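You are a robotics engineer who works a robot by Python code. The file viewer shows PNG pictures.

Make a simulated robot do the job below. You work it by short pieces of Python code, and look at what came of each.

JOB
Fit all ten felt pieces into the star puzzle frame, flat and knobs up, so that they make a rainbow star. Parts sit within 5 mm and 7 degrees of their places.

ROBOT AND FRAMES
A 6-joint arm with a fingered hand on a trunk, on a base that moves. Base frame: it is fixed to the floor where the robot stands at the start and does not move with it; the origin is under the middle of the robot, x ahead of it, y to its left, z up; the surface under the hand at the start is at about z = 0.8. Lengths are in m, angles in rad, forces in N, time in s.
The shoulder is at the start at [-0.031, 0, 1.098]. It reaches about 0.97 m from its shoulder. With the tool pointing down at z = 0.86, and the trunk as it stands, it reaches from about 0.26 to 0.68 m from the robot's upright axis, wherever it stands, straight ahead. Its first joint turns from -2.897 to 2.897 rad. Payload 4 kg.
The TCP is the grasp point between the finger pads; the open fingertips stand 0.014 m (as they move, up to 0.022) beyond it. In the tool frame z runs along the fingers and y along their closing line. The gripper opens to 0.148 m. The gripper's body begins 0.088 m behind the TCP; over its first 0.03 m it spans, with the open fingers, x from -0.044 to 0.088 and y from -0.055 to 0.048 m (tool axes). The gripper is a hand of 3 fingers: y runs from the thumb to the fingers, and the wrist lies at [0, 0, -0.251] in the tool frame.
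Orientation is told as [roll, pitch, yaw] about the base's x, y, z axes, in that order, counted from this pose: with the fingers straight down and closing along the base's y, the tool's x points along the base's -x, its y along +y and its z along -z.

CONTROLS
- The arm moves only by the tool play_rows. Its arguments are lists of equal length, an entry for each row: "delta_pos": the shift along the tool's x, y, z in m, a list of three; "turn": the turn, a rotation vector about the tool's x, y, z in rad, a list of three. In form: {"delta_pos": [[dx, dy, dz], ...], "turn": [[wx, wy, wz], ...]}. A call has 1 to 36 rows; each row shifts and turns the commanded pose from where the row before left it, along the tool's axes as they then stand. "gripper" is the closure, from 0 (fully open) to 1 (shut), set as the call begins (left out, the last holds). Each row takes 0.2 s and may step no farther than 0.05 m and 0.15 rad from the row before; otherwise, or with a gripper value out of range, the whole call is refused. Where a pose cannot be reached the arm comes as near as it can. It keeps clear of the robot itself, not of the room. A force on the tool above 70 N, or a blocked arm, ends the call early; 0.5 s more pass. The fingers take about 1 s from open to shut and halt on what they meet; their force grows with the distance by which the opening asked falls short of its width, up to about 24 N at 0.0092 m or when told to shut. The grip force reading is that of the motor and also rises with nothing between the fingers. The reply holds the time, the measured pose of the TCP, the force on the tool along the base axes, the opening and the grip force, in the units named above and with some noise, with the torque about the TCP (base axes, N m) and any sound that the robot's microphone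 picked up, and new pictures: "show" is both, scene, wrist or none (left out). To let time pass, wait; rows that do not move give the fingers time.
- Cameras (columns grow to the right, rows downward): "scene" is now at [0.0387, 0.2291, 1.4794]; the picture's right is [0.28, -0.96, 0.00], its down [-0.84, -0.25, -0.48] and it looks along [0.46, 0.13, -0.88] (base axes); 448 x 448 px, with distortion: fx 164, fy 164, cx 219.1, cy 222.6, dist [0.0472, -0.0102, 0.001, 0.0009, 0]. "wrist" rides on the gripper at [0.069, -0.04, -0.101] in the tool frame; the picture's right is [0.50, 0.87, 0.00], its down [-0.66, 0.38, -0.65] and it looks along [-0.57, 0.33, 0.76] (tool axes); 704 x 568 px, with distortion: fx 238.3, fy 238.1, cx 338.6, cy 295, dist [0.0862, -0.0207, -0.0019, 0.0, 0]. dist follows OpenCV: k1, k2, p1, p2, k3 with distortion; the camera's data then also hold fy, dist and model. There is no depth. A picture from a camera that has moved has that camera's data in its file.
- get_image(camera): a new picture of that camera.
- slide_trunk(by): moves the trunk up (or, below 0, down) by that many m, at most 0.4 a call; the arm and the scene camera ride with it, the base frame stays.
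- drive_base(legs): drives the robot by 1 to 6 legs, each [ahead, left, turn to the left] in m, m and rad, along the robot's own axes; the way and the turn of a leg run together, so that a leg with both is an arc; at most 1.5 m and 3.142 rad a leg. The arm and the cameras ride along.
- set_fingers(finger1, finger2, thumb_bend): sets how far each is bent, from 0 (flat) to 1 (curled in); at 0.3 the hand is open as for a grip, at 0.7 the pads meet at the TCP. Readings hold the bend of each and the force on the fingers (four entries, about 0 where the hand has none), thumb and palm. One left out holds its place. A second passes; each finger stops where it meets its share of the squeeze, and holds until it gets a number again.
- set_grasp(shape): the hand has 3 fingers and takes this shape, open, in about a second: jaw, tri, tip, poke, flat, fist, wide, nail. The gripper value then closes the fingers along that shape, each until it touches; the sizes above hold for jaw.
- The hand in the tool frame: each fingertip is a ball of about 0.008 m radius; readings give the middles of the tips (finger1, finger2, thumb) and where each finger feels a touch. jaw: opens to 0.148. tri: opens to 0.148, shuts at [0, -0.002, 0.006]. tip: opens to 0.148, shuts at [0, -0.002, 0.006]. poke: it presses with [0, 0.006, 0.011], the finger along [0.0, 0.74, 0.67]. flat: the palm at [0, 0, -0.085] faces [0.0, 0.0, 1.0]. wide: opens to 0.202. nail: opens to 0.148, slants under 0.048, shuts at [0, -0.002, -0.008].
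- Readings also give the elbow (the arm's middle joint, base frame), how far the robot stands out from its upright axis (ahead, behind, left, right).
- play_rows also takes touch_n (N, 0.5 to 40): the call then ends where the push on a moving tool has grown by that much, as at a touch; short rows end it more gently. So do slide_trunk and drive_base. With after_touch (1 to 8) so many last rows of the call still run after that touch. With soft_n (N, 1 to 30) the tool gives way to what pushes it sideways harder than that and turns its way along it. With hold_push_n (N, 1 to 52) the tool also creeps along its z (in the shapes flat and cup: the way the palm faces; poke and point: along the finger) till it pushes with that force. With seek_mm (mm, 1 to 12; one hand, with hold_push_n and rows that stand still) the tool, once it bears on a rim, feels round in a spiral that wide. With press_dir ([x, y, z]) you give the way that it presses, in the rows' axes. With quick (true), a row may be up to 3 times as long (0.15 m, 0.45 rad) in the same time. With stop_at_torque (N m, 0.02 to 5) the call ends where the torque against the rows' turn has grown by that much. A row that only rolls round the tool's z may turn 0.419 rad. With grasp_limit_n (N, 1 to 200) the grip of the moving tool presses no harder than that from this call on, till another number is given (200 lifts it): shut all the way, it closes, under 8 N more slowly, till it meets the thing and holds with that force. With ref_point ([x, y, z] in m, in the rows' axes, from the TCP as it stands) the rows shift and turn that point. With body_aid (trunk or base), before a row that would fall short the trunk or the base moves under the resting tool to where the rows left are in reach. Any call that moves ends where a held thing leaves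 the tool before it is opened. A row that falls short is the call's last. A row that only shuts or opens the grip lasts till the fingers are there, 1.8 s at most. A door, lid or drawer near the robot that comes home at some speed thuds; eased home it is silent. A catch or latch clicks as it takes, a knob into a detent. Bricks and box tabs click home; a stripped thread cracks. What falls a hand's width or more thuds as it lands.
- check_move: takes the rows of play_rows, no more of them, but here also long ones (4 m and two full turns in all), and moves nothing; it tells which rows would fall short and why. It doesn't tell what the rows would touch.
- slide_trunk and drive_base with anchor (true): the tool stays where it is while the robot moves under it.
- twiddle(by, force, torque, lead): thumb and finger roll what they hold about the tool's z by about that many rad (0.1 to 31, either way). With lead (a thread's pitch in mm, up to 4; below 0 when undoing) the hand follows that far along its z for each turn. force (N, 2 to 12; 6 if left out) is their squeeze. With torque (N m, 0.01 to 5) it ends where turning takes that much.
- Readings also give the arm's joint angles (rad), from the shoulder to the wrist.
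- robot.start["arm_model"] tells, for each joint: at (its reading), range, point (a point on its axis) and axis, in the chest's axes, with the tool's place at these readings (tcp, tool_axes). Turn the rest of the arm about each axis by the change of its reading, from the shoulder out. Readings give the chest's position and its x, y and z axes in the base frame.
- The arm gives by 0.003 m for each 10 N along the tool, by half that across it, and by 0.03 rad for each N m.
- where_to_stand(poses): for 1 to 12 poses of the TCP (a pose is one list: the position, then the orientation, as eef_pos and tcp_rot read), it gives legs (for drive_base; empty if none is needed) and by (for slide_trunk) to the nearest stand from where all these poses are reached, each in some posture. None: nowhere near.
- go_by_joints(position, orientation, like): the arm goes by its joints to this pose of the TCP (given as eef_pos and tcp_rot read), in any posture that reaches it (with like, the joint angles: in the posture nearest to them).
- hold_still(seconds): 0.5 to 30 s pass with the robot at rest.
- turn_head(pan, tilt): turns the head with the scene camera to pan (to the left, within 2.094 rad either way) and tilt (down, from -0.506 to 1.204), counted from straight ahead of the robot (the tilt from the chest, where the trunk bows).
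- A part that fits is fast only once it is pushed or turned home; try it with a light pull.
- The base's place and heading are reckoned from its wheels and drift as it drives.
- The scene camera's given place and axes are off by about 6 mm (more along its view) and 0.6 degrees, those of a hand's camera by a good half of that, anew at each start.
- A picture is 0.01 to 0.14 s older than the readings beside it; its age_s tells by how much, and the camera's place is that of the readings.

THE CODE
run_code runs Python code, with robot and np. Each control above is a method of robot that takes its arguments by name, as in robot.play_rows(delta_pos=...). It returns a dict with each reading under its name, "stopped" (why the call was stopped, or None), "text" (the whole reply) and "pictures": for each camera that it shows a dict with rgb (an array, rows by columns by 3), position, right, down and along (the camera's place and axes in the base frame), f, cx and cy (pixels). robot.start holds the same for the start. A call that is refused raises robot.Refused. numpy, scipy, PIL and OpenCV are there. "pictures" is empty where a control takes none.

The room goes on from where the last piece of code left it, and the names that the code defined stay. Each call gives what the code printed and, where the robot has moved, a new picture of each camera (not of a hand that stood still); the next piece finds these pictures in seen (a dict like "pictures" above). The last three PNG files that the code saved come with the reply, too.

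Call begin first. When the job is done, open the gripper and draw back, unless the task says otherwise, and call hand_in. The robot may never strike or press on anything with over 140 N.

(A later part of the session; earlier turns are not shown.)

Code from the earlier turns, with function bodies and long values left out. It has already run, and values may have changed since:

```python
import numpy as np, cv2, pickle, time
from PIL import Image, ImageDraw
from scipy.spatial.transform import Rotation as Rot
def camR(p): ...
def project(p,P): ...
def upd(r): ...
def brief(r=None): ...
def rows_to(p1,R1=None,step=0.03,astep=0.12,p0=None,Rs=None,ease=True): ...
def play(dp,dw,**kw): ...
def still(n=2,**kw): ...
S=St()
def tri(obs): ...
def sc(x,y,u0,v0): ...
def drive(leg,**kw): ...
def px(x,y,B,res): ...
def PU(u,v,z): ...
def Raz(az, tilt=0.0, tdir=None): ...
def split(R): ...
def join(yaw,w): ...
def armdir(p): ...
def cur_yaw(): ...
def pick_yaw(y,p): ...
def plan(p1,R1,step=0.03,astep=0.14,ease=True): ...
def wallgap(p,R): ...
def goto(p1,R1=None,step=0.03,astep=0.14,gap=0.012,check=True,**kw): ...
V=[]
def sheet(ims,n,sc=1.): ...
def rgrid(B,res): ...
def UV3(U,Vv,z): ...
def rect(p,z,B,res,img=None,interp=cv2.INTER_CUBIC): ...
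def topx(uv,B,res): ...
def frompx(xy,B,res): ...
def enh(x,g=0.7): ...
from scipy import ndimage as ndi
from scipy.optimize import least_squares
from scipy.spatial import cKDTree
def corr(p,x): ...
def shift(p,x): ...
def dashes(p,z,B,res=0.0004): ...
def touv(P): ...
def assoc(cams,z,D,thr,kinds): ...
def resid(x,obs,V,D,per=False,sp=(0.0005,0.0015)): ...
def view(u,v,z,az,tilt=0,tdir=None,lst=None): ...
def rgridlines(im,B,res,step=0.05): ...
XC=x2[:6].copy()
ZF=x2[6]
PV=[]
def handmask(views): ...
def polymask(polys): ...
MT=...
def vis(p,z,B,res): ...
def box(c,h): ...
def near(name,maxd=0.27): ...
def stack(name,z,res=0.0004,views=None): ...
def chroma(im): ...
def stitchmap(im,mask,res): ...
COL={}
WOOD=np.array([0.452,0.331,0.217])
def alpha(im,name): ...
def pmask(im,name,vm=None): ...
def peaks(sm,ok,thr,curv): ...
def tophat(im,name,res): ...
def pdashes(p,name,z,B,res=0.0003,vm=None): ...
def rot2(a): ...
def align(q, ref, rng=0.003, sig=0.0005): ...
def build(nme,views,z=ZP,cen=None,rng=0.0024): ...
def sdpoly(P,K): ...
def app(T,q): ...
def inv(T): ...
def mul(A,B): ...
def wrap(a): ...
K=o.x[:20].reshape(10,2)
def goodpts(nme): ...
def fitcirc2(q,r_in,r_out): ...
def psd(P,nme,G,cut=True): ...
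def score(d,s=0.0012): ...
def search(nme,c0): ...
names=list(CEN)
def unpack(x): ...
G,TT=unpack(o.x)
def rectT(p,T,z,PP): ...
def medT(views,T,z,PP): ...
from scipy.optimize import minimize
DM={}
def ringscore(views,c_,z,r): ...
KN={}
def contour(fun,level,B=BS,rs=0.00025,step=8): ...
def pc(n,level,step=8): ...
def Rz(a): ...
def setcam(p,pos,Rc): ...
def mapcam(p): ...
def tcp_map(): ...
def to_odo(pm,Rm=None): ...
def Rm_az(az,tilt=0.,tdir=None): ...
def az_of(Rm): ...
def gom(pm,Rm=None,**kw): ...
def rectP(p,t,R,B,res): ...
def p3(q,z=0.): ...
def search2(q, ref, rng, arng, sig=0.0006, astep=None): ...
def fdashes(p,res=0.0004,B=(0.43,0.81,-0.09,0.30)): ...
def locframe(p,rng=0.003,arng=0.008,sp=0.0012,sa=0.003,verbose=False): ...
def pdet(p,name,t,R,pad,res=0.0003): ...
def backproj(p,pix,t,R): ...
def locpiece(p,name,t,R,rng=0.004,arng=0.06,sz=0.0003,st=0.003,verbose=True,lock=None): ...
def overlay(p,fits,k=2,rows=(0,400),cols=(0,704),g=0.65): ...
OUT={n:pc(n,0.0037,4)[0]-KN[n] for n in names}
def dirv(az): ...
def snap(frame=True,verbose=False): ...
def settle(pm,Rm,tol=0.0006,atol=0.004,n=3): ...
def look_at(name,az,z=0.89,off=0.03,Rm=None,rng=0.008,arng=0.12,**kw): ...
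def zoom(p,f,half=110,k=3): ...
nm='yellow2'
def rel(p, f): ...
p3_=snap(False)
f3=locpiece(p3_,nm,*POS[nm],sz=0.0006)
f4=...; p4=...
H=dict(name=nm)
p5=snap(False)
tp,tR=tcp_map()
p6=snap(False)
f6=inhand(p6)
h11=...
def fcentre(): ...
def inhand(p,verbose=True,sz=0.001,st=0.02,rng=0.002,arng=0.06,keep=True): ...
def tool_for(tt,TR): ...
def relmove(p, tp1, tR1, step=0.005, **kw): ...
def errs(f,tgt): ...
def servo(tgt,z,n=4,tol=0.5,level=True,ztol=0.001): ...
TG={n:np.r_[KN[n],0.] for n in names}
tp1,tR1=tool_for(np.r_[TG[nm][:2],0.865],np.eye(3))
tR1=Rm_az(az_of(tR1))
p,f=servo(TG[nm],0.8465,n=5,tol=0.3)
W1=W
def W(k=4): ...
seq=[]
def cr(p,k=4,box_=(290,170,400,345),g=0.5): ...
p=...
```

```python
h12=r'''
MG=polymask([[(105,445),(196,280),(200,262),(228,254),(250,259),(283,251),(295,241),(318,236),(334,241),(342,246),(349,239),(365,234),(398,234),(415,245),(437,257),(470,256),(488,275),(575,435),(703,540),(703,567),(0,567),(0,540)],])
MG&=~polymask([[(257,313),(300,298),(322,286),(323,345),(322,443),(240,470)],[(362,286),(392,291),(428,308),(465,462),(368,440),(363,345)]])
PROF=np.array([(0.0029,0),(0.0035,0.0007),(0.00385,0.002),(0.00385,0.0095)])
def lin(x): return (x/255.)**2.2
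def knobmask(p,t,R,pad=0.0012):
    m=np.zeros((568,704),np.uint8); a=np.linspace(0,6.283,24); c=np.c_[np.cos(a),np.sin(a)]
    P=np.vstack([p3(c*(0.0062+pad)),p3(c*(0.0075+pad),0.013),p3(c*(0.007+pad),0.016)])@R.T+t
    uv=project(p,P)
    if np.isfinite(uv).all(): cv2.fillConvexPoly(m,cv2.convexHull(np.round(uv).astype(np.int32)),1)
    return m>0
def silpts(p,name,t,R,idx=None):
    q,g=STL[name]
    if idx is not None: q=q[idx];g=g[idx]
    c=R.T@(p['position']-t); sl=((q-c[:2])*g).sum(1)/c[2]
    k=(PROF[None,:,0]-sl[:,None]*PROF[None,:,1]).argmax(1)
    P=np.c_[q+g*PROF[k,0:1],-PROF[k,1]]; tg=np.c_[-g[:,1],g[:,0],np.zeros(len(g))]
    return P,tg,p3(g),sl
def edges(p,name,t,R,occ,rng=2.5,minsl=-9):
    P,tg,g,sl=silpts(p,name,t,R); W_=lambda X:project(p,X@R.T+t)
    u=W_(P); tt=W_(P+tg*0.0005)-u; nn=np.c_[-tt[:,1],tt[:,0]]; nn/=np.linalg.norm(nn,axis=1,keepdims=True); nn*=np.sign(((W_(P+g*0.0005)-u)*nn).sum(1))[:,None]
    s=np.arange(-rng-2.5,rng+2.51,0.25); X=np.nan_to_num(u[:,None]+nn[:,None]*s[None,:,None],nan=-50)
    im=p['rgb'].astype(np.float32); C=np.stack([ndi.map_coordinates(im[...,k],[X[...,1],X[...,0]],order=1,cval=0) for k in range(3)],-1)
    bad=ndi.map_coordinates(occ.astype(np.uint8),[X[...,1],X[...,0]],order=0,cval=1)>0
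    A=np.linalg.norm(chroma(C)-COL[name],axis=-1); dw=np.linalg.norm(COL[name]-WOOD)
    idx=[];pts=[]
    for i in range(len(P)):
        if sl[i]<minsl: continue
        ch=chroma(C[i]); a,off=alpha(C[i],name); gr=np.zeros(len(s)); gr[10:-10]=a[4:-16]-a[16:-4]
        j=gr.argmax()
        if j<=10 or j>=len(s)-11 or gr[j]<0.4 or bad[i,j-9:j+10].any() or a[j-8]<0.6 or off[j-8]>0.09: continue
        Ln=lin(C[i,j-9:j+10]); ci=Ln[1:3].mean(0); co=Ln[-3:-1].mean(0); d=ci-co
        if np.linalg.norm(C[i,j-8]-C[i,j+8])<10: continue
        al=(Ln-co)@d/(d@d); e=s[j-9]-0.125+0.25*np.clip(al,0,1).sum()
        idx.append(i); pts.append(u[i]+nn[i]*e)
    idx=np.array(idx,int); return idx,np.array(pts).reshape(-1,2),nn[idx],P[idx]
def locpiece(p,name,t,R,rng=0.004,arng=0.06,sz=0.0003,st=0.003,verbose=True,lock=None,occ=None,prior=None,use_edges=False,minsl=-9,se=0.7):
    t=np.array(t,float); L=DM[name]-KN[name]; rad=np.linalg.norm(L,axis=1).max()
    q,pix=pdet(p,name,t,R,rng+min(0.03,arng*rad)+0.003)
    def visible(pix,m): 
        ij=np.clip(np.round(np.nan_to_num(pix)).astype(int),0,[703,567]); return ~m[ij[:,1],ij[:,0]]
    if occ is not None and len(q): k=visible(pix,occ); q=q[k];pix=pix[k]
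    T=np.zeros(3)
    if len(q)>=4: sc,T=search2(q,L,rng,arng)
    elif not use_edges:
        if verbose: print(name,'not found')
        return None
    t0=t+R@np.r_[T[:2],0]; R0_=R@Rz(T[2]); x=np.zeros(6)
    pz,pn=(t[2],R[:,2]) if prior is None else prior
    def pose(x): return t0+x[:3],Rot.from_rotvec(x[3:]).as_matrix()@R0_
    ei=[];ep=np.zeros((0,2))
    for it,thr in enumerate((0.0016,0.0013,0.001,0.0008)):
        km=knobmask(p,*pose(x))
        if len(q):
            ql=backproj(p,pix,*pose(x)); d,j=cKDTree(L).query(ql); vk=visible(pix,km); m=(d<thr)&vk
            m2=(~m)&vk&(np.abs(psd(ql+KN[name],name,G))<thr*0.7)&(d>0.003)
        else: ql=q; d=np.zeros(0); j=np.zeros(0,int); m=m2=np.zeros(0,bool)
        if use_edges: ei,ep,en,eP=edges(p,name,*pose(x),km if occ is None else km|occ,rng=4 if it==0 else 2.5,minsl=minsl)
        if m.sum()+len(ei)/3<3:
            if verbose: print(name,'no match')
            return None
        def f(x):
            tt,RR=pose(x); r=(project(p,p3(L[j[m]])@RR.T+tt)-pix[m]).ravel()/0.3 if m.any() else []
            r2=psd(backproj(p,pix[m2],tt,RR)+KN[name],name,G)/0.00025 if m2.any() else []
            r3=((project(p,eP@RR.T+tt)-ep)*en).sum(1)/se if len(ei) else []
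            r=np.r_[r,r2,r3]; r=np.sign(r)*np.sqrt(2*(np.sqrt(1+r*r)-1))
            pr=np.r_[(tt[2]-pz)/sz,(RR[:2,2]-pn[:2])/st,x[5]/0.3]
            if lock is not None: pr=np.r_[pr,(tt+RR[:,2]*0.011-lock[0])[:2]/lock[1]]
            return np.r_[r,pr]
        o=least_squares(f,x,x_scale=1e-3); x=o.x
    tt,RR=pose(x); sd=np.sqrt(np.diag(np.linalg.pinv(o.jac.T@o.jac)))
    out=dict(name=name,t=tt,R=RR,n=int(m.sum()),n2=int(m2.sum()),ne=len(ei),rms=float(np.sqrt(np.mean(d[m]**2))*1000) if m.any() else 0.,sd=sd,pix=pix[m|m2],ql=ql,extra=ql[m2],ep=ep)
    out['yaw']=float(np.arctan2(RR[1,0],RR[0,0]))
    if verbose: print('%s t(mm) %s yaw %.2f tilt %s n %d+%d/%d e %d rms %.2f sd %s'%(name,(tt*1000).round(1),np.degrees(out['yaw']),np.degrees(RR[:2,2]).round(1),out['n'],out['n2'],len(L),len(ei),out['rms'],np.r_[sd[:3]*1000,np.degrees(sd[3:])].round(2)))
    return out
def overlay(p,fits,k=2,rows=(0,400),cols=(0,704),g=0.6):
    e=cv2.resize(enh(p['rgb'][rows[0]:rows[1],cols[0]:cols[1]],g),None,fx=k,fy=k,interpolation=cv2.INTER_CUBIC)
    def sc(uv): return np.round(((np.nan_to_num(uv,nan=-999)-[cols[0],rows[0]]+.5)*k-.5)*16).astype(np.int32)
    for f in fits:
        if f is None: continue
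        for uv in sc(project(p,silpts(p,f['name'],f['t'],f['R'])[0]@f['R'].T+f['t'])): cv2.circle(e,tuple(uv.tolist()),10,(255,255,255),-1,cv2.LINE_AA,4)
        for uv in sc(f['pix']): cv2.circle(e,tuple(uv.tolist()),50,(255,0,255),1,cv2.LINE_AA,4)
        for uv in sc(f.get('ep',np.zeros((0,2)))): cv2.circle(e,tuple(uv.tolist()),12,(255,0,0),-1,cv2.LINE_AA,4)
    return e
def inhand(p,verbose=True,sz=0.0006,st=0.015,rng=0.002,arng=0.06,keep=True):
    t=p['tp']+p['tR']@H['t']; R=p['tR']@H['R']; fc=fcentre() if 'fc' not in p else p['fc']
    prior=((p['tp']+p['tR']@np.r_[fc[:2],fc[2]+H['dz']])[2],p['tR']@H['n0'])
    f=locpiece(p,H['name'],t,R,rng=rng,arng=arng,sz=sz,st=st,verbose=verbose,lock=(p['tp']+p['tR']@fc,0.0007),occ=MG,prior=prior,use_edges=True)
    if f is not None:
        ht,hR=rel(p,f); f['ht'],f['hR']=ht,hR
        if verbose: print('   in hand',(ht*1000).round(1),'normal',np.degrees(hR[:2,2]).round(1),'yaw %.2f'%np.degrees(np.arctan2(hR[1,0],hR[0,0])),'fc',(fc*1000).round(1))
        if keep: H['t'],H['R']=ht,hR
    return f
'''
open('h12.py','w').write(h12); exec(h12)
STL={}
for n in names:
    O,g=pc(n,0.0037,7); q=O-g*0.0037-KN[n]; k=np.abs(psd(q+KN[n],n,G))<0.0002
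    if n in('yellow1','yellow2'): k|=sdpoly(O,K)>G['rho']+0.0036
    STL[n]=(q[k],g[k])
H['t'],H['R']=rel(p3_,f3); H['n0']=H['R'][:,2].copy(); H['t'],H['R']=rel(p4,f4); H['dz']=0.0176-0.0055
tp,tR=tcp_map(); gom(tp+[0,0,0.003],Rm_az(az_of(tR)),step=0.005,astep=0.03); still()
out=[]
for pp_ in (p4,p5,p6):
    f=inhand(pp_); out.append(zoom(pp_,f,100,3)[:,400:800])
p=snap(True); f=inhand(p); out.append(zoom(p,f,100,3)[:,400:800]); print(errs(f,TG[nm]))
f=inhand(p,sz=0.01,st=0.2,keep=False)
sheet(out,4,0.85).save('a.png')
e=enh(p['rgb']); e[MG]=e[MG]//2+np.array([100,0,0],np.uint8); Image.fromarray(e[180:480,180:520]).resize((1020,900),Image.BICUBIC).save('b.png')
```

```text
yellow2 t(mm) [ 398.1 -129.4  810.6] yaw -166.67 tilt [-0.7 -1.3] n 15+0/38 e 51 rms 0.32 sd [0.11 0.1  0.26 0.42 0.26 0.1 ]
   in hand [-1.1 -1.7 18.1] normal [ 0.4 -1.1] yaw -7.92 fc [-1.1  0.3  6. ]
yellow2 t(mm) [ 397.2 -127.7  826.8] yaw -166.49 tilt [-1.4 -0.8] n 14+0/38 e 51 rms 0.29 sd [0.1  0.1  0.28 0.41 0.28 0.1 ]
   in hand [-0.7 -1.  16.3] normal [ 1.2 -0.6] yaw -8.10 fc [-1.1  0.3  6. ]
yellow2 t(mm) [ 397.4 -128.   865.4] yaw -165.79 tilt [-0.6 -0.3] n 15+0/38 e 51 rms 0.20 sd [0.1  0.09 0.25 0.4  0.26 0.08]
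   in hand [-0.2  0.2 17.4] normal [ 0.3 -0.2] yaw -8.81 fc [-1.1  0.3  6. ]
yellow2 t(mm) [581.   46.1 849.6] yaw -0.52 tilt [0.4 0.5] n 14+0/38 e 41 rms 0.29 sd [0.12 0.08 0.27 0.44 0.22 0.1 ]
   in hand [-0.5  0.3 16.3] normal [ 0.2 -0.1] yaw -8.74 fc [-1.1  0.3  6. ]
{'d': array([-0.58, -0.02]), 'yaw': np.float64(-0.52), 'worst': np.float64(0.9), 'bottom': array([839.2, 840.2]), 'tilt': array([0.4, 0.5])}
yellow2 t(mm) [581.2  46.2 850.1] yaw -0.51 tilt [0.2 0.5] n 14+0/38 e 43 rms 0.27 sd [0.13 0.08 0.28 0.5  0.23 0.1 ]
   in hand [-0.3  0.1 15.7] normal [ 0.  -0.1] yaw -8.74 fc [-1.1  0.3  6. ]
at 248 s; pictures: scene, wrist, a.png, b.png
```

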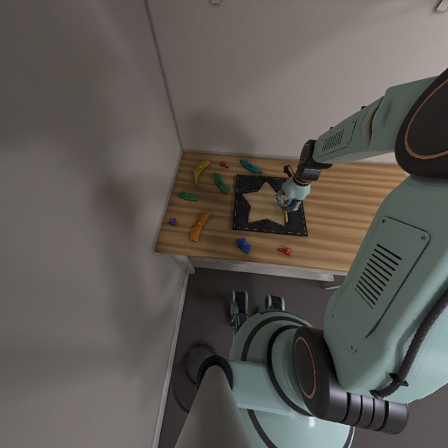

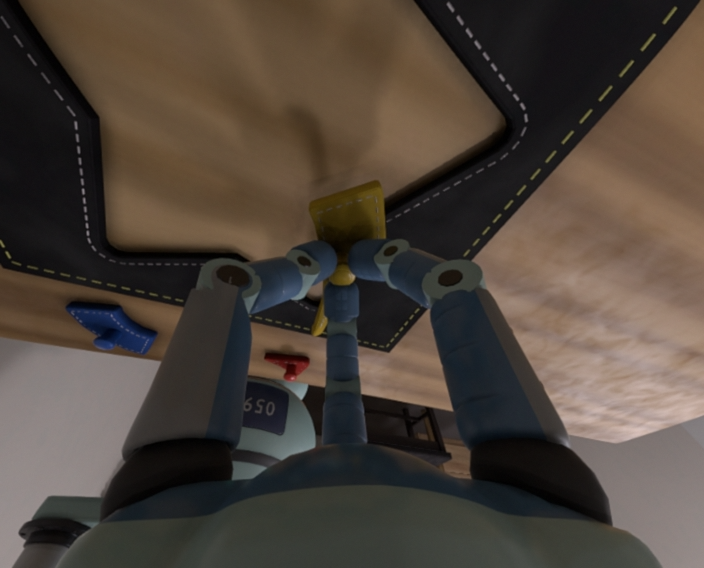

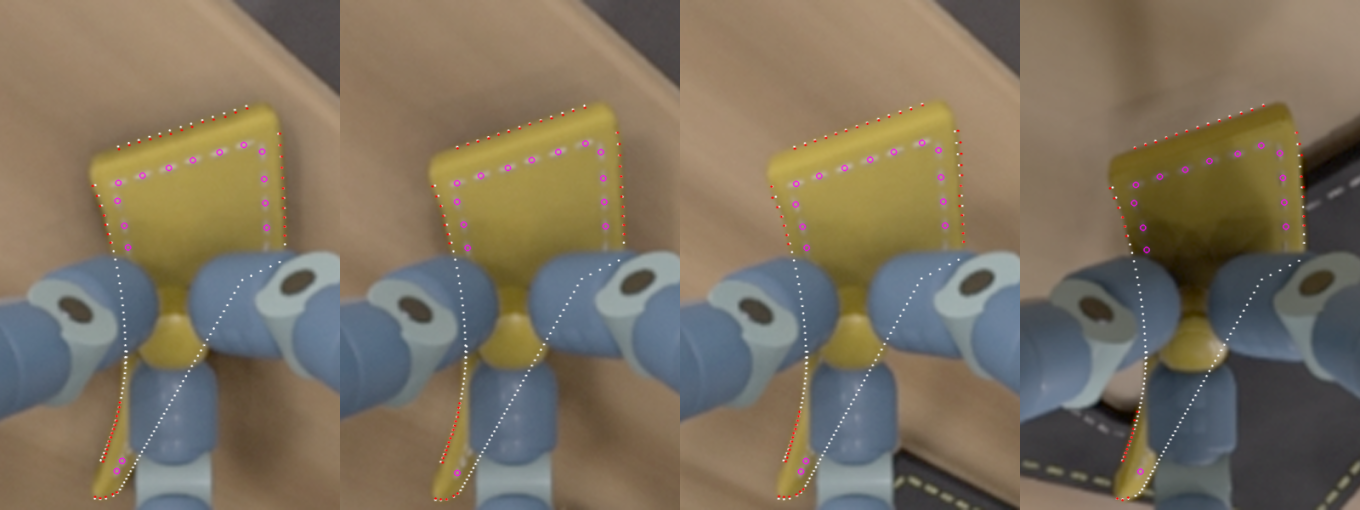

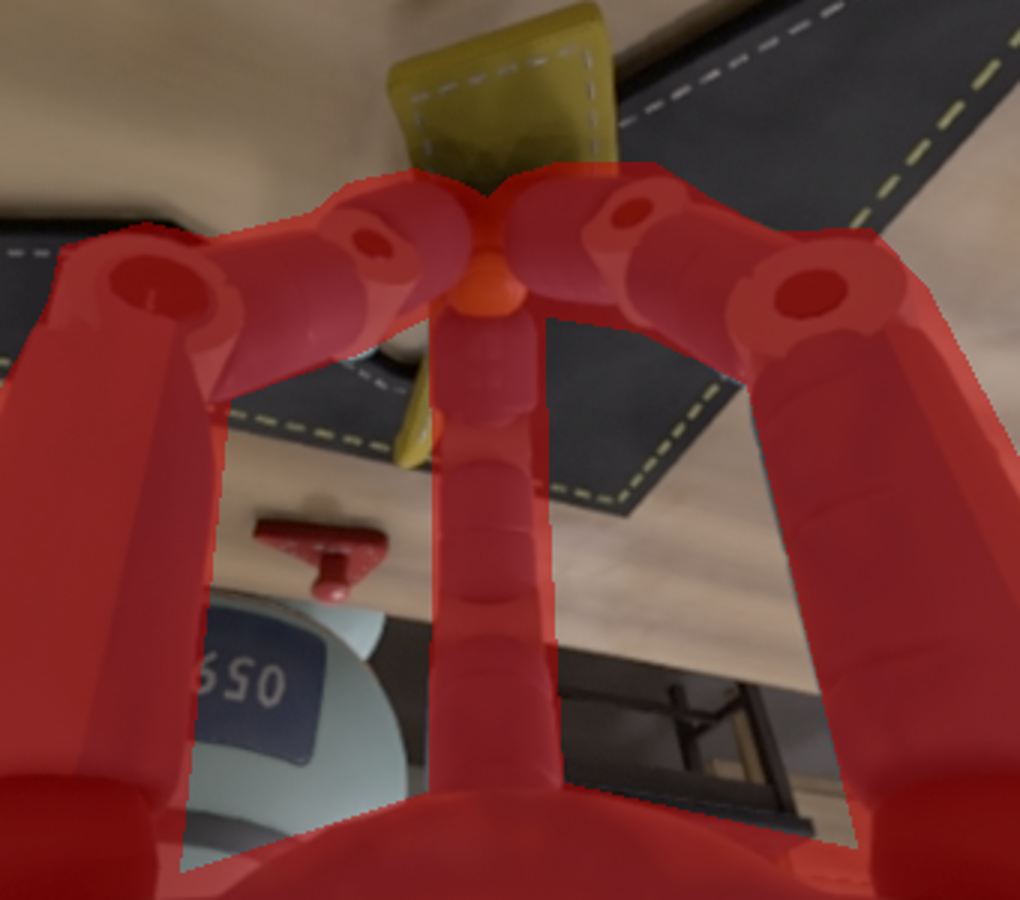

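```python
h13=r'''
RH=0.0085; OFF=0.004
PLACED={}
def clear(n,T,others=None,detail=False):
    others=PLACED if others is None else others
    O=app(T,OC[n]); d={'frame':(RH-sdpoly(O,K))}
    for m,Tm in others.items():
        if m!=n: d[m]=psd(app(inv(Tm),O)+KN[m],m,G)-OFF
    if detail: return {k:round(float(v.min())*1000,1) for k,v in d.items() if v.min()<0.008}
    return np.min(list(d.values()),0)
def entry(n,want=0.003):
    def cost(x):
        T=TG[n]+x*[0.001,0.001,0.01]; c=clear(n,T)*1000; sm=-np.log(np.exp(-8*np.minimum(c,20)).sum())/8
        return -min(sm,want*1000)+0.01*(x[0]**2+x[1]**2)+0.01*x[2]**2
    o=min((minimize(cost,x0,method='Nelder-Mead',options=dict(initial_simplex=x0+np.vstack([np.zeros(3),np.eye(3)]),xatol=0.02,fatol=0.005)) for x0 in (np.zeros(3),np.array([1.,-1,0]),np.array([-1.,1,0]))),key=lambda o:o.fun)
    T=TG[n]+o.x*[0.001,0.001,0.01]; print('entry',n,o.x.round(1),clear(n,T,detail=True)); return T
def T_of(f): return np.r_[f['t'][:2],f['yaw']]
def servo(tgt,z,n=4,tol=0.5,level=False,ztol=0.001,gain=1.0,**kw):
    for i in range(n+1):
        p=snap(True)
        if p['info'] is None: print('no frame fix'); return p,None
        f=inhand(p,verbose=False)
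        if f is None: print('no piece fix'); return p,None
        e=errs(f,tgt); print(i,'d',e['d'],'yaw',e['yaw'],'worst',e['worst'],'bot',e['bottom'],'tilt',e['tilt'],'n',f['n'],f['ne'],p['info']['n'],'hand',(f['ht']*1000).round(1),clear(f['name'],T_of(f),detail=True),'F',S.r.get('mean force'))
        if i==n or (e['worst']<tol and abs(f['t'][2]-z)<ztol): break
        Rd=Rz(tgt[2])@f['R'].T if (level and np.hypot(*f['R'][:2,2])>0.02) else Rz(wrap(tgt[2]-f['yaw']))
        mid=f['t']-f['R'][:,2]*0.008
        r=relmove(p,np.r_[tgt[:2],z-0.008]+Rd@(p['tp']-mid),Rd@p['tR'],**kw); st_=r['stopped']; still()
        if st_: n=min(n,i+1)
        if st_: return servo(tgt,z,0)
    return p,f
'''
open('h13.py','w').write(h13); exec(h13)
OC={n:pc(n,OFF,4)[0]-KN[n] for n in names}
for n in names:  # acute corners are rounded off in the real pieces
    st_=pc(n,0,2)[0]-KN[n]
    if n not in('yellow1','yellow2'): OC[n]=OC[n][cKDTree(st_).query(OC[n])[0]<(0.0105 if 'red' in n else 0.0075)]
BIAS=dict(yellow2=(-0.3,-0.7),yellow1=(0.7,0.3),orange=(0.5,-0.5),red1=(0.9,0),red2=(0.3,-0.9),teal=(-0.55,0.45),blue=(-0.7,0.55),purple=(-0.7,0.55),green1=(0,0),green2=(0,0))
TG={n:np.r_[KN[n]+np.array(BIAS[n])/1000,0.] for n in names}
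for n in names: print(n,clear(n,TG[n],TG,True))
E=entry(nm)
p,f=servo(E,ZF+0.010+0.004,n=4,tol=0.7)
if f is not None and clear(nm,T_of(f)).min()>0.0015:
    p,f=servo(E,ZF+0.002,n=1,tol=0.7,step=0.003,touch_n=3)
Image.fromarray(overlay(p,[f])).save('a.png')
```

```text
purple {'frame': 0.5, 'blue': 0.8}
blue {'frame': 0.9, 'purple': 0.8, 'teal': 0.9}
teal {'frame': 0.7, 'blue': 0.9, 'green1': 1.3, 'green2': 1.3}
green1 {'frame': 1.4, 'teal': 1.3, 'green2': 0.8, 'yellow1': 1.0, 'yellow2': 1.1}
green2 {'frame': 1.4, 'teal': 1.3, 'green1': 0.8, 'yellow1': 1.3}
yellow1 {'frame': 0.6, 'green1': 1.0, 'green2': 1.2, 'yellow2': 2.2, 'orange': 0.8}
yellow2 {'frame': 0.6, 'green1': 1.2, 'yellow1': 2.2, 'orange': 1.0}
orange {'frame': 0.7, 'yellow1': 0.8, 'yellow2': 1.0, 'red1': 0.6, 'red2': 0.7}
red1 {'frame': 0.5, 'orange': 0.9, 'red2': -0.4}
red2 {'frame': 0.4, 'orange': 0.9, 'red1': -0.4}
entry yellow2 [ 2.7  2.8 -0.1] {'frame': 3.1}
0 d [-2.96 -2.12] yaw -0.48 worst 3.99 bot [839.2 840.1] tilt [0.5 0.3] n 14 42 99 hand [-0.5  0.3 16.3] {'frame': 0.7} F [0.06, 0.16, 0.2]
1 d [ 0.54 -1.39] yaw 3.99 worst 6.44 bot [819.7 821.5] tilt [0.8 0.1] n 12 33 97 hand [ 0.6  1.9 15.5] {'frame': -2.2} F [0.12, -0.12, -0.38]
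2 d [0.33 1.15] yaw -2.03 worst 3.78 bot [820.1 820.8] tilt [ 0.3 -0.4] n 13 35 96 hand [ 1.4  0.3 16.4] {'frame': 2.0} F [0.0, 0.23, -0.07]
3 d [-0.39 -0.12] yaw -0.3 worst 0.6 bot [821.1 822. ] tilt [ 0.4 -0.1] n 13 35 100 hand [ 1.9  0.4 16.7] {'frame': 2.6} F [-0.19, 0.15, -0.07]
0 d [-0.37 -0.1 ] yaw -0.29 worst 0.55 bot [821.2 821.9] tilt [ 0.3 -0. ] n 13 36 99 hand [ 1.9  0.4 16.6] {'frame': 2.7} F [-0.19, 0.15, -0.07]
1 d [0.03 0.56] yaw -0.27 worst 0.95 bot [807.  810.6] tilt [ 1.8 -0.1] n 13 39 93 hand [ 0.4  1.8 15.9] {'frame': 2.8} F [-0.15, -0.47, 0.23]
at 254 s; pictures: scene, wrist, a.png
```

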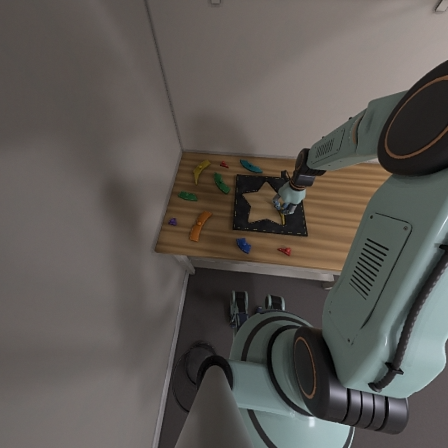

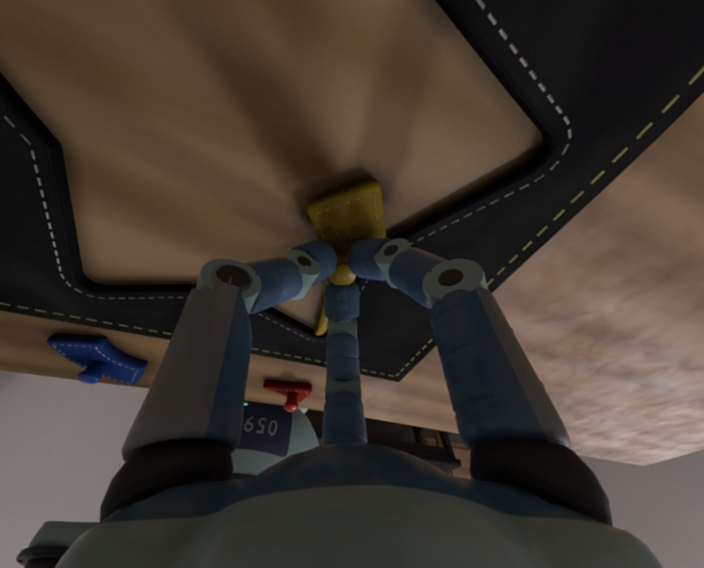

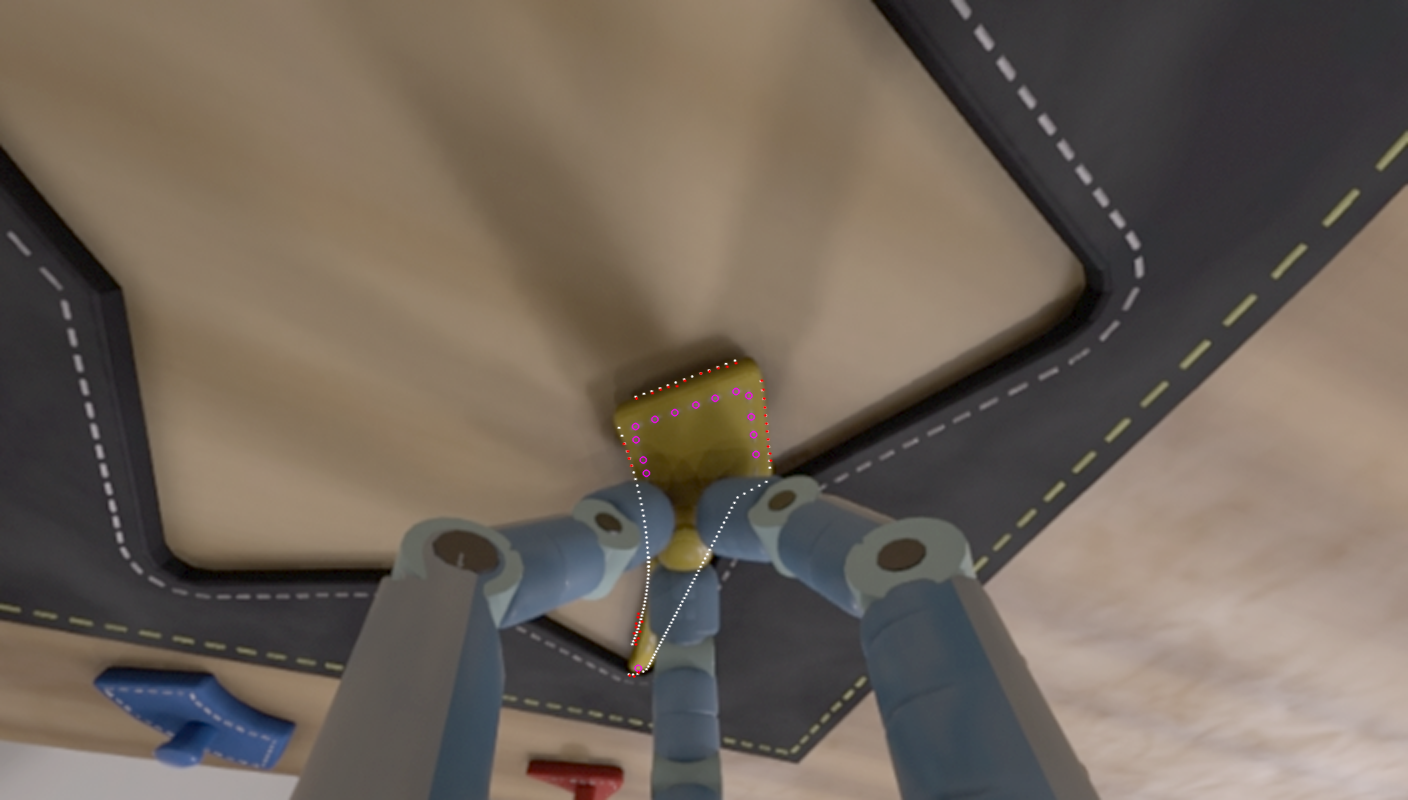

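```python
def monitor(n,dt=0.6):
    for i in range(n):
        sg=1 if i%2==0 else -1
        play([[0,0,-0.0015*sg],[0,0,0],[0,0,0]],[[0,0,0]]*3)
        p=snap(False); f=inhand(p,verbose=False,arng=0.1)
        print(S.r['time'],np.round(np.array(S.r['fingertips'])*1000,1).ravel().tolist(),[S.r['finger forces'][k] for k in (0,1,4)],S.r['grip_width'],'| hand',(f['ht']*1000).round(1),np.degrees(f['hR'][:2,2]).round(1),'%.2f'%np.degrees(np.arctan2(f['hR'][1,0],f['hR'][0,0])))
monitor(4)
print('fixed opening'); still(3,gripper=0.955,grasp_limit_n=200)
monitor(8)
```

```text
254.5 [11.2, 6.4, 5.9, -11.8, 6.4, 5.8, 0.2, -13.4, 4.5] [3.6, 3.1, 3.8] 0.0104 | hand [ 0.5 -1.4 17. ] [1.3 0.1] -10.25
255.2 [11.2, 6.4, 5.9, -11.8, 6.4, 5.8, 0.2, -13.4, 4.5] [3.7, 3.1, 3.9] 0.0104 | hand [-0.8  1.6 16.7] [ 1.2 -0.3] -10.22
255.9 [11.2, 6.4, 5.9, -11.8, 6.4, 5.8, 0.2, -13.4, 4.5] [3.6, 3.1, 3.8] 0.0104 | hand [-0.1  0.6 17.1] [ 1.2 -0.1] -10.26
256.6 [11.2, 6.4, 5.9, -11.8, 6.4, 5.8, 0.2, -13.4, 4.5] [3.5, 3.2, 3.8] 0.0104 | hand [ 0.   0.8 16.7] [ 1.1 -0.5] -9.80
fixed opening
258.1 [11.1, 5.7, 4.9, -10.2, 6.2, 5.8, 0.8, -12.4, 5.2] [5.9, 5.4, 5.4] 0.0098 | hand [ 0.8 -0.1 17.1] [ 0.9 -0.7] -9.90
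258.8 [11.1, 5.7, 4.9, -10.2, 6.2, 5.8, 0.8, -12.4, 5.2] [5.7, 5.3, 5.4] 0.0098 | hand [ 0.2  0.1 16.9] [ 1.3 -0.7] -9.96
259.5 [11.1, 5.7, 4.9, -10.2, 6.2, 5.8, 0.8, -12.4, 5.2] [5.8, 5.2, 5.4] 0.0098 | hand [ 0.9  0.2 18.5] [ 1.  -0.6] -9.87
260.2 [11.1, 5.7, 4.9, -10.2, 6.2, 5.8, 0.8, -12.4, 5.2] [5.8, 5.3, 5.4] 0.0098 | hand [ 2.  -2.1 16.7] [0.6 0.2] -11.51
260.9 [11.1, 5.7, 4.9, -10.7, 5.4, 5.3, 0.8, -12.4, 5.2] [5.3, 5.2, 5.5] 0.0098 | hand [ 0.5  1.  16.2] [ 1.5 -0.2] -10.55
261.6 [11.1, 5.7, 4.9, -10.7, 5.4, 5.3, 0.8, -12.4, 5.2] [5.3, 5.0, 5.5] 0.0099 | hand [ 0.2  0.7 16.3] [ 1.5 -0.3] -10.69
262.3 [11.1, 5.7, 4.9, -10.7, 5.4, 5.3, 0.8, -12.4, 5.2] [5.3, 5.1, 5.6] 0.0099 | hand [ 0.1  1.9 16.3] [ 0.9 -0.4] -10.76
263.0 [11.1, 5.7, 4.9, -10.7, 6.4, 5.3, 0.8, -12.4, 5.2] [5.5, 5.1, 5.6] 0.0099 | hand [ 1.1  1.3 17.1] [ 1.2 -0.8] -10.75
at 263 s; pictures: scene, wrist
```

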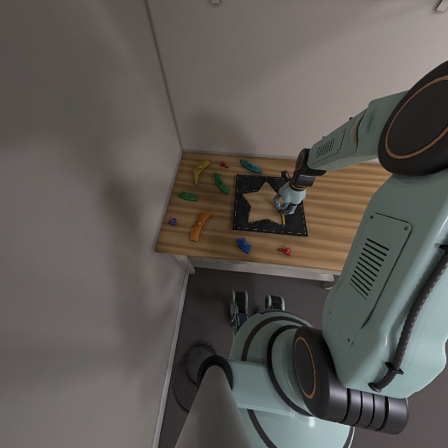

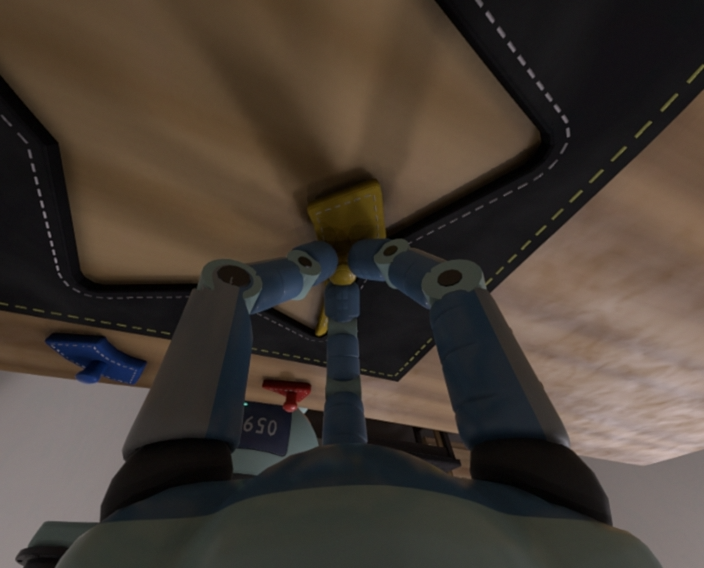

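```python
A=np.array([np.r_[v['Rt'].T@(v['position']-v['tcp']),Rot.from_matrix(v['Rt'].T@camR(v).T).as_rotvec()] for v in V+PV+seq])
print((A.mean(0)*1000).round(2),(A.std(0)*1000).round(2))
raw=[]
for i in range(6):
    sg=1 if i%2==0 else -1
    play([[0,0,-0.0015*sg],[0,0,0],[0,0,0]],[[0,0,0]]*3)
    ps=[W1() for k in range(3)]; raw.append(ps)
    for v in ps[::2]: print(S.r['eef_pos'],S.r['tcp_rot'],((v['Rt'].T@(v['position']-v['tcp'])-A.mean(0)[:3])*1000).round(1),v['age_s'])
    g0=raw[0][0]['rgb'][175:235,310:385].astype(np.float32)[...,1]
    for v in ps[::2]:
        M=np.eye(2,3,dtype=np.float32); cc,M=cv2.findTransformECC(g0,v['rgb'][175:235,310:385].astype(np.float32)[...,1],M,cv2.MOTION_EUCLIDEAN); print('    ',round(cc,3),np.degrees(M[1,0]).round(2),(M@[35,30,1]-[35,30]).round(2),np.round(np.array(S.r['fingertips'])*1000,1).ravel().tolist())
```

```text
[  68.97  -39.56 -100.17 -645.49 -372.6  1000.9 ] [1.21 1.29 0.9  1.5  1.48 1.5 ]
[0.5593, 0.177, 0.8366] [-0.003, -0.004, -3.097] [-1.5  0.4  1. ] 0.028
[0.5593, 0.177, 0.8366] [-0.003, -0.004, -3.097] [-1.5  0.4  1. ] 0.028
     1.0 0.0 [-0.  0.] [11.1, 5.7, 4.9, -10.7, 6.4, 5.3, 0.8, -12.4, 5.2]
     1.0 0.02 [0.02 0.01] [11.1, 5.7, 4.9, -10.7, 6.4, 5.3, 0.8, -12.4, 5.2]
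[0.5581, 0.1779, 0.8351] [-0.003, -0.004, -3.097] [ 0.1 -0.1  0.1] 0.032
[0.5581, 0.1779, 0.8351] [-0.003, -0.004, -3.097] [ 0.1 -0.1  0.1] 0.032
     0.996 0.43 [0.93 0.  ] [11.1, 5.7, 4.9, -10.7, 6.4, 5.3, 0.8, -12.4, 5.2]
     0.996 0.44 [0.92 0.03] [11.1, 5.7, 4.9, -10.7, 6.4, 5.3, 0.8, -12.4, 5.2]
[0.5585, 0.1786, 0.8361] [-0.003, -0.004, -3.097] [ 1.4  0.3 -1. ] 0.035
[0.5585, 0.1786, 0.8361] [-0.003, -0.004, -3.097] [ 1.4  0.3 -1. ] 0.035
     1.0 -0.04 [-0.04  0.  ] [11.1, 5.7, 4.9, -10.7, 6.4, 5.3, 0.8, -12.4, 5.2]
     0.999 -0.03 [-0.05 -0.01] [11.1, 5.7, 4.9, -10.7, 6.4, 5.3, 0.8, -12.4, 5.2]
[0.559, 0.1784, 0.8366] [-0.003, -0.004, -3.097] [ 0.9 -0.9  1.7] 0.038
[0.559, 0.1784, 0.8366] [-0.003, -0.004, -3.097] [ 0.9 -0.9  1.7] 0.038
     0.987 0.12 [ 0.39 -0.01] [11.1, 5.7, 4.9, -10.7, 6.4, 5.3, 0.8, -12.4, 5.2]
     0.987 0.1 [0.4  0.01] [11.1, 5.7, 4.9, -10.7, 6.4, 5.3, 0.8, -12.4, 5.2]
[0.5596, 0.1769, 0.8353] [-0.003, -0.004, -3.097] [ 2.  -0.5 -0.2] 0.042
[0.5596, 0.1769, 0.8353] [-0.003, -0.004, -3.097] [ 2.  -0.5 -0.2] 0.042
     0.999 -0.04 [-0.14 -0.01] [11.1, 5.7, 4.9, -10.7, 6.4, 5.3, 0.8, -12.4, 5.2]
     0.999 -0.08 [-0.13 -0.02] [11.1, 5.7, 4.9, -10.7, 6.4, 5.3, 0.8, -12.4, 5.2]
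[0.5597, 0.1781, 0.8352] [-0.003, -0.004, -3.097] [-0.1  0.3  0. ] 0.045
[0.5597, 0.1781, 0.8352] [-0.003, -0.004, -3.097] [-0.1  0.3  0. ] 0.045
     0.992 0.02 [ 0.31 -0.02] [11.1, 5.7, 4.9, -10.7, 6.4, 5.3, 0.8, -12.4, 5.2]
     0.992 0.0 [ 0.31 -0.01] [11.1, 5.7, 4.9, -10.7, 6.4, 5.3, 0.8, -12.4, 5.2]
at 267 s; pictures: scene, wrist
```

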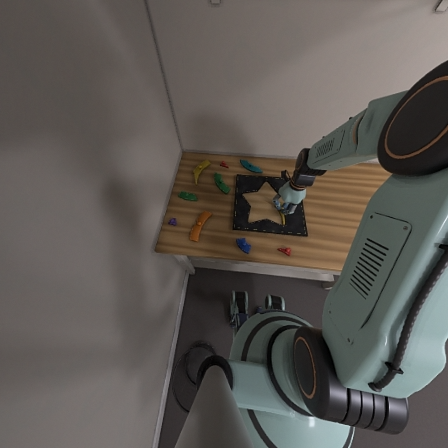

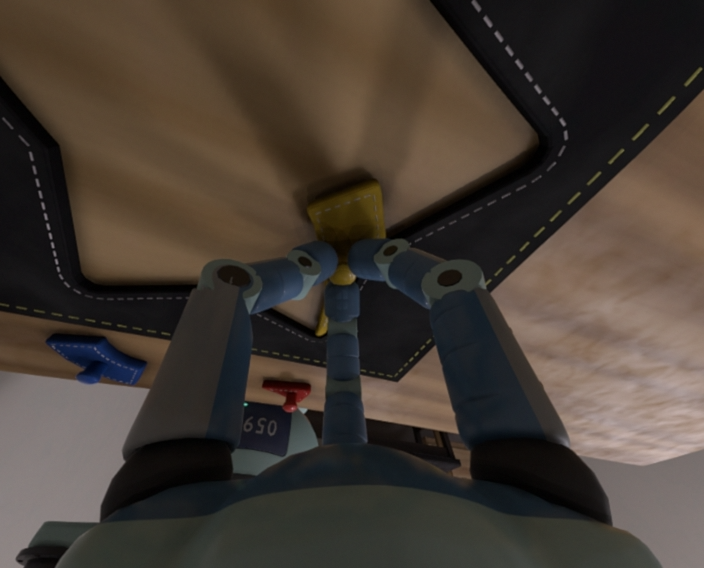

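```python
A=np.array([np.r_[v['Rt'].T@(v['position']-v['tcp']),Rot.from_matrix(v['Rt'].T@camR(v).T).as_rotvec()] for v in V+PV+seq[:1]+[r_[0] for r_ in raw]]).mean(0)
Rct0=Rot.from_rotvec(A[3:]).as_matrix(); tct=A[:3]+Rct0@XC[:3]; Rct=Rct0@Rot.from_rotvec(XC[3:]).as_matrix(); print(A[:3],tct)
h14=r'''
LOG=[]
def tie(p):
    p['tR']=camR(p).T@Rct.T; p['tp']=p['position']-p['tR']@tct; return p
def snap(frame=True,verbose=False):
    p=mapcam(W()); p['info']=None
    if frame:
        q,info=locframe(p,verbose=verbose)
        if info is not None and info['n']>=15: q['info']=info; p=q
    p['time']=S.r['time']; LOG.append(p); del LOG[:-60]
    return tie(p)
FC=np.array([0.,0.,0.0055])
def inhand(p,verbose=True,sz=0.0005,st=0.015,rng=0.0015,arng=0.06,keep=True,sl=0.0007):
    t=p['tp']+p['tR']@H['t']; R=p['tR']@H['R']
    prior=((p['tp']+p['tR']@np.r_[H['t'][:2],H['z0']])[2],p['tR']@H['n0'])
    f=locpiece(p,H['name'],t,R,rng=rng,arng=arng,sz=sz,st=st,verbose=verbose,lock=(p['tp']+p['tR']@FC,sl),occ=MG,prior=prior,use_edges=True)
    if f is not None:
        ht,hR=rel(p,f); f['ht'],f['hR']=ht,hR
        if verbose: print('   in hand',(ht*1000).round(1),'normal',np.degrees(hR[:2,2]).round(1),'yaw %.2f'%np.degrees(np.arctan2(hR[1,0],hR[0,0])))
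        if keep: H['t'],H['R']=ht,hR
    return f
'''
open('h14.py','w').write(h14); exec(h14)
for pp_ in (p3_,p4,p5,p6): tie(pp_)
print((rel(p3_,f3)[0]*1000).round(1)); H['t'],H['R']=rel(p4,f4); H['z0']=rel(p3_,f3)[0][2]
for pp_ in (p4,p5,p6): f=inhand(pp_,sl=0.003,sz=0.002)
for r_ in raw[::2]:
    pp_=tie(mapcam(r_[0])); f=inhand(pp_,sl=0.003,sz=0.002)
p=snap(True,True); f=inhand(p,sl=0.003,sz=0.002); print(errs(f,TG[nm]))
```

```text
[ 0.06886922 -0.03970899 -0.10020142] [ 0.06544927 -0.03990113 -0.10247151]
[ 2.1  0.7 16.6]
yellow2 t(mm) [ 398.  -129.4  810.7] yaw -166.62 tilt [-0.5 -1.3] n 14+0/38 e 52 rms 0.31 sd [0.11 0.11 0.29 0.43 0.27 0.1 ]
   in hand [-0.5  0.2 16.5] normal [ 0.4 -1.4] yaw -8.05
yellow2 t(mm) [ 397.  -127.9  827.5] yaw -166.44 tilt [-1. -1.] n 14+0/38 e 51 rms 0.23 sd [0.11 0.1  0.29 0.4  0.27 0.1 ]
   in hand [-0.5  0.1 16.4] normal [ 0.9 -1. ] yaw -8.21
yellow2 t(mm) [ 397.3 -128.   865.7] yaw -165.77 tilt [-0.5 -0.3] n 15+0/38 e 51 rms 0.20 sd [0.11 0.09 0.27 0.4  0.26 0.08]
   in hand [-0.4 -0.6 16.7] normal [ 0.3 -0.3] yaw -8.86
yellow2 t(mm) [582.8  46.7 819.2] yaw 0.30 tilt [ 1.6 -0.3] n 13+0/38 e 39 rms 0.35 sd [0.15 0.1  0.37 0.49 0.37 0.14]
   in hand [-0.5  0.3 16.3] normal [ 1.4 -0.1] yaw -10.72
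yellow2 t(mm) [585.2  48.  820.8] yaw 0.41 tilt [ 1.7 -0.3] n 13+0/38 e 41 rms 0.37 sd [0.14 0.1  0.34 0.5  0.29 0.14]
   in hand [-0.5  0.4 16.3] normal [ 1.5 -0.1] yaw -10.76
yellow2 t(mm) [586.7  46.7 819.5] yaw 0.45 tilt [ 1.8 -0.2] n 13+1/38 e 41 rms 0.34 sd [0.13 0.09 0.34 0.48 0.27 0.14]
   in hand [-0.4  0.3 16. ] normal [ 1.6 -0.2] yaw -10.71
frame n 98 rms 0.33 dpos [ 0.2  0.3 -0.4] drot [-1.8  0.4  0.7]
yellow2 t(mm) [585.1  47.6 818.5] yaw 0.57 tilt [ 1.  -0.4] n 13+0/38 e 36 rms 0.37 sd [0.15 0.11 0.36 0.5  0.31 0.16]
   in hand [-0.3  0.4 16.3] normal [0.8 0.1] yaw -10.91
{'d': array([3.78, 2.21]), 'yaw': np.float64(0.57), 'worst': np.float64(4.52), 'bottom': array([807.7, 809.8]), 'tilt': array([ 1. , -0.4])}
at 267 s; pictures: none, as the robot has not moved
```

```python
FC=np.array([-0.0005,0.0001,0.0055]); H['z0']=0.0164
p,f=servo(TG[nm],ZF+0.0015,n=4,tol=0.5,step=0.002,touch_n=3)
def down(d=0.004,n_=2.5):
    v=S.R.T@np.array([0,0,-0.001]); r=play([v.tolist()]*int(round(d/0.001)),[[0,0,0]]*int(round(d/0.001)),touch_n=n_); still(3); print('mean F',S.r.get('mean force'),S.r['ft_torque'])
down()
p,f=servo(TG[nm],ZF,n=0)
Image.fromarray(overlay(p,[f])).save('a.png')
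```

```text
0 d [3.63 2.21] yaw 0.39 worst 4.26 bot [807.3 810. ] tilt [ 1.3 -0.4] n 13 38 95 hand [-0.4  0.4 16.5] {'frame': 2.6} F [0.13, 0.09, 0.35]
1 d [-0.    0.38] yaw -0.38 worst 0.91 bot [807.3 810.2] tilt [ 1.4 -0.1] n 13 35 94 hand [-0.4  0.4 16.3] {'frame': 0.8} F [-0.58, -0.1, 0.09]
2 d [-0.01  0.13] yaw 0.0 worst 0.12 bot [807.8 808.9] tilt [0.5 0.4] n 13 37 95 hand [-0.4  0.3 16.3] {'frame': 0.7} F [-0.05, 0.2, 0.41]
STOPPED: stopped in row 3: the force on the tool changed by as much as was asked; the commanded pose now lies on the row's line, as far along as the tool got
mean F [-0.29, -0.29, 0.99] [0.02, -0.02, 0.02]
0 d [0.05 0.18] yaw -0.18 worst 0.51 bot [807.2 809.7] tilt [ 1.3 -0.5] n 12 37 94 hand [-0.4  0.2 16.1] {'frame': 0.8} F [-0.29, -0.29, 0.99]
at 272 s; pictures: scene, wrist, a.png
```

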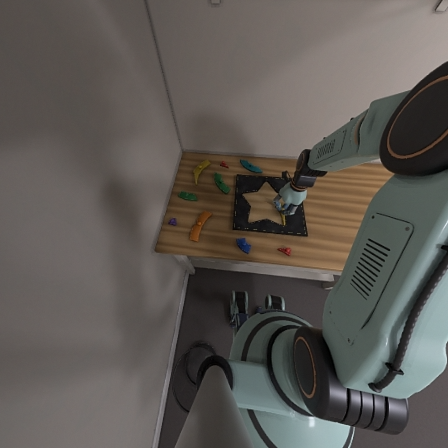

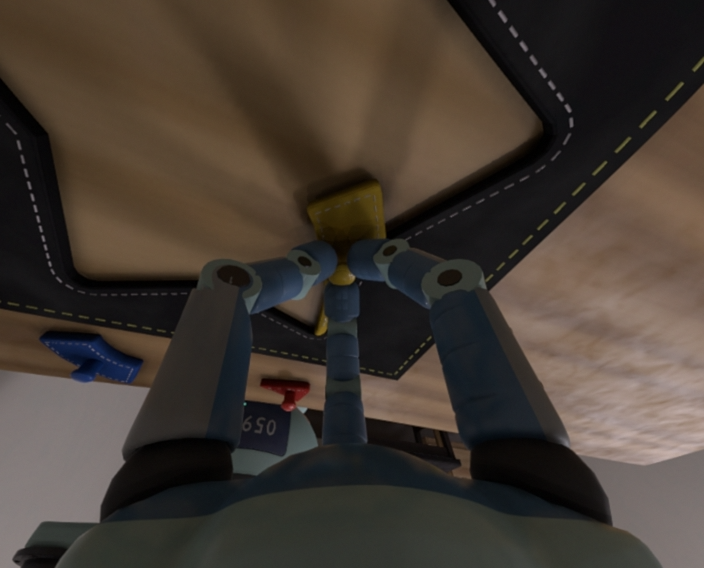

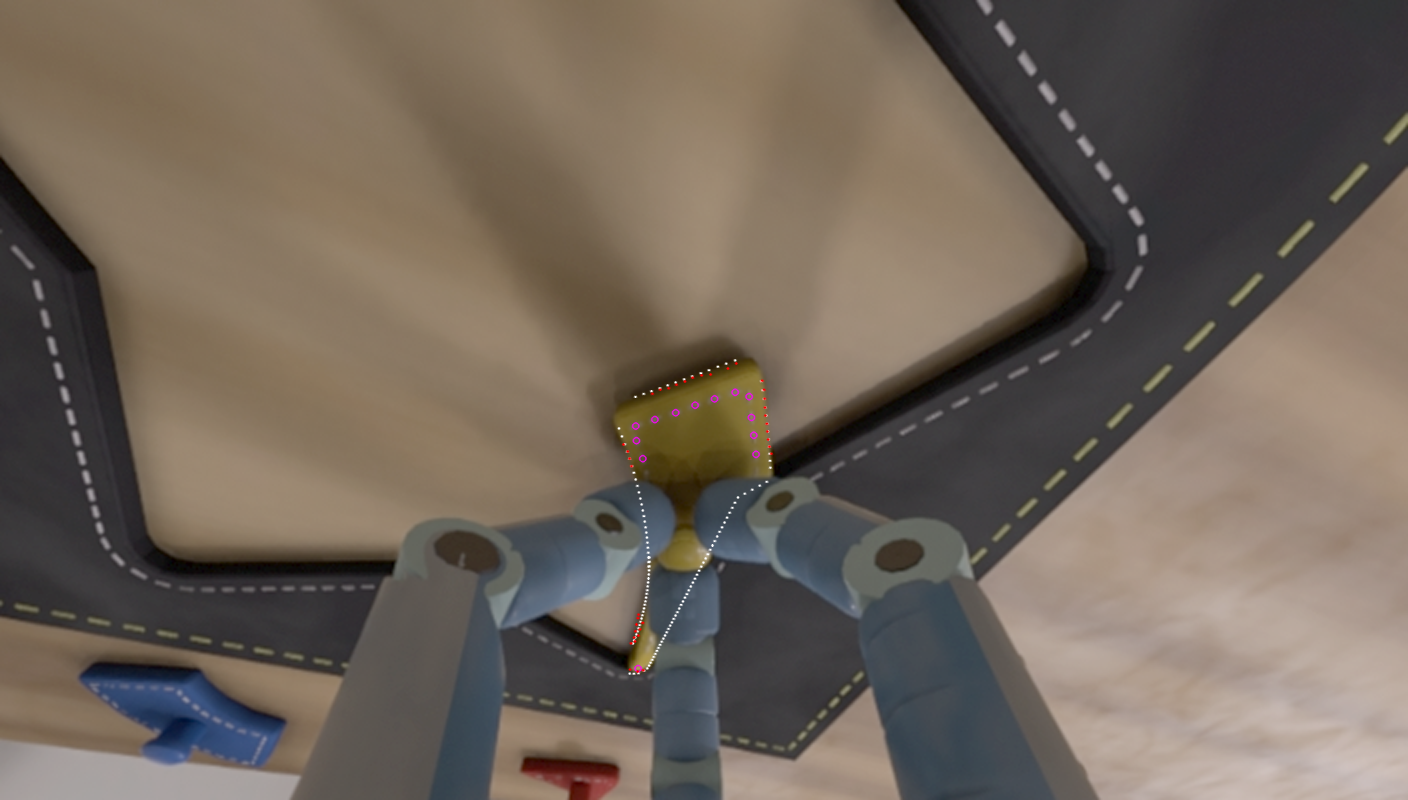

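```python
def up(d,step=0.008):
    v=S.R.T@np.array([0,0,d]); n=int(np.ceil(abs(d)/step)); return play([(v/n).tolist()]*n,[[0,0,0]]*n)
def release(g=0.85):
    still(3,gripper=0.90); still(3,gripper=g); print('open',S.r['grip_width'],S.r['finger forces']); up(0.008,0.004); up(0.04,0.012); still()
ZI=0.818
def check(nms,p=None,sz=0.002,st=0.02,store=True,occ=None):
    p=p or snap(True); fs=[]
    for n in nms:
        T=PLACED.get(n,TG[n]); f=locpiece(p,n,np.r_[T[:2],ZI],Rz(T[2]),rng=0.003,arng=0.08,sz=sz,st=st,verbose=False,occ=MT if occ is None else occ)
        if f is None or f['n']<6: print(n,'not seen well'); continue
        fs.append(f); print('%-8s off nominal %s yaw %.2f z %.1f tilt %s n %d/%d rms %.2f'%(n,((f['t'][:2]-KN[n])*1000).round(1),np.degrees(f['yaw']),f['t'][2]*1000,np.degrees(f['R'][:2,2]).round(1),f['n'],len(DM[n]),f['rms']))
        if store and f['n']>=0.5*len(DM[n]): PLACED[n]=T_of(f)
    return p,fs
release()
gom(np.r_[KN[nm],0.895]+0.05*dirv(-120),Rm_az(-120)); still()
p,fs=check([nm]); print(clear(nm,PLACED[nm],detail=True))
Image.fromarray(overlay(p,fs)).save('a.png')
```

```text
open 0.0226 [0.0, 0.0, 0.0, 0.0, 0.1, 0.1]
yellow2  off nominal [ 0.3 -0.6] yaw 0.17 z 818.1 tilt [0.  1.1] n 34/38 rms 0.28
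{'frame': 0.6}
at 279 s; pictures: scene, wrist, a.png
```

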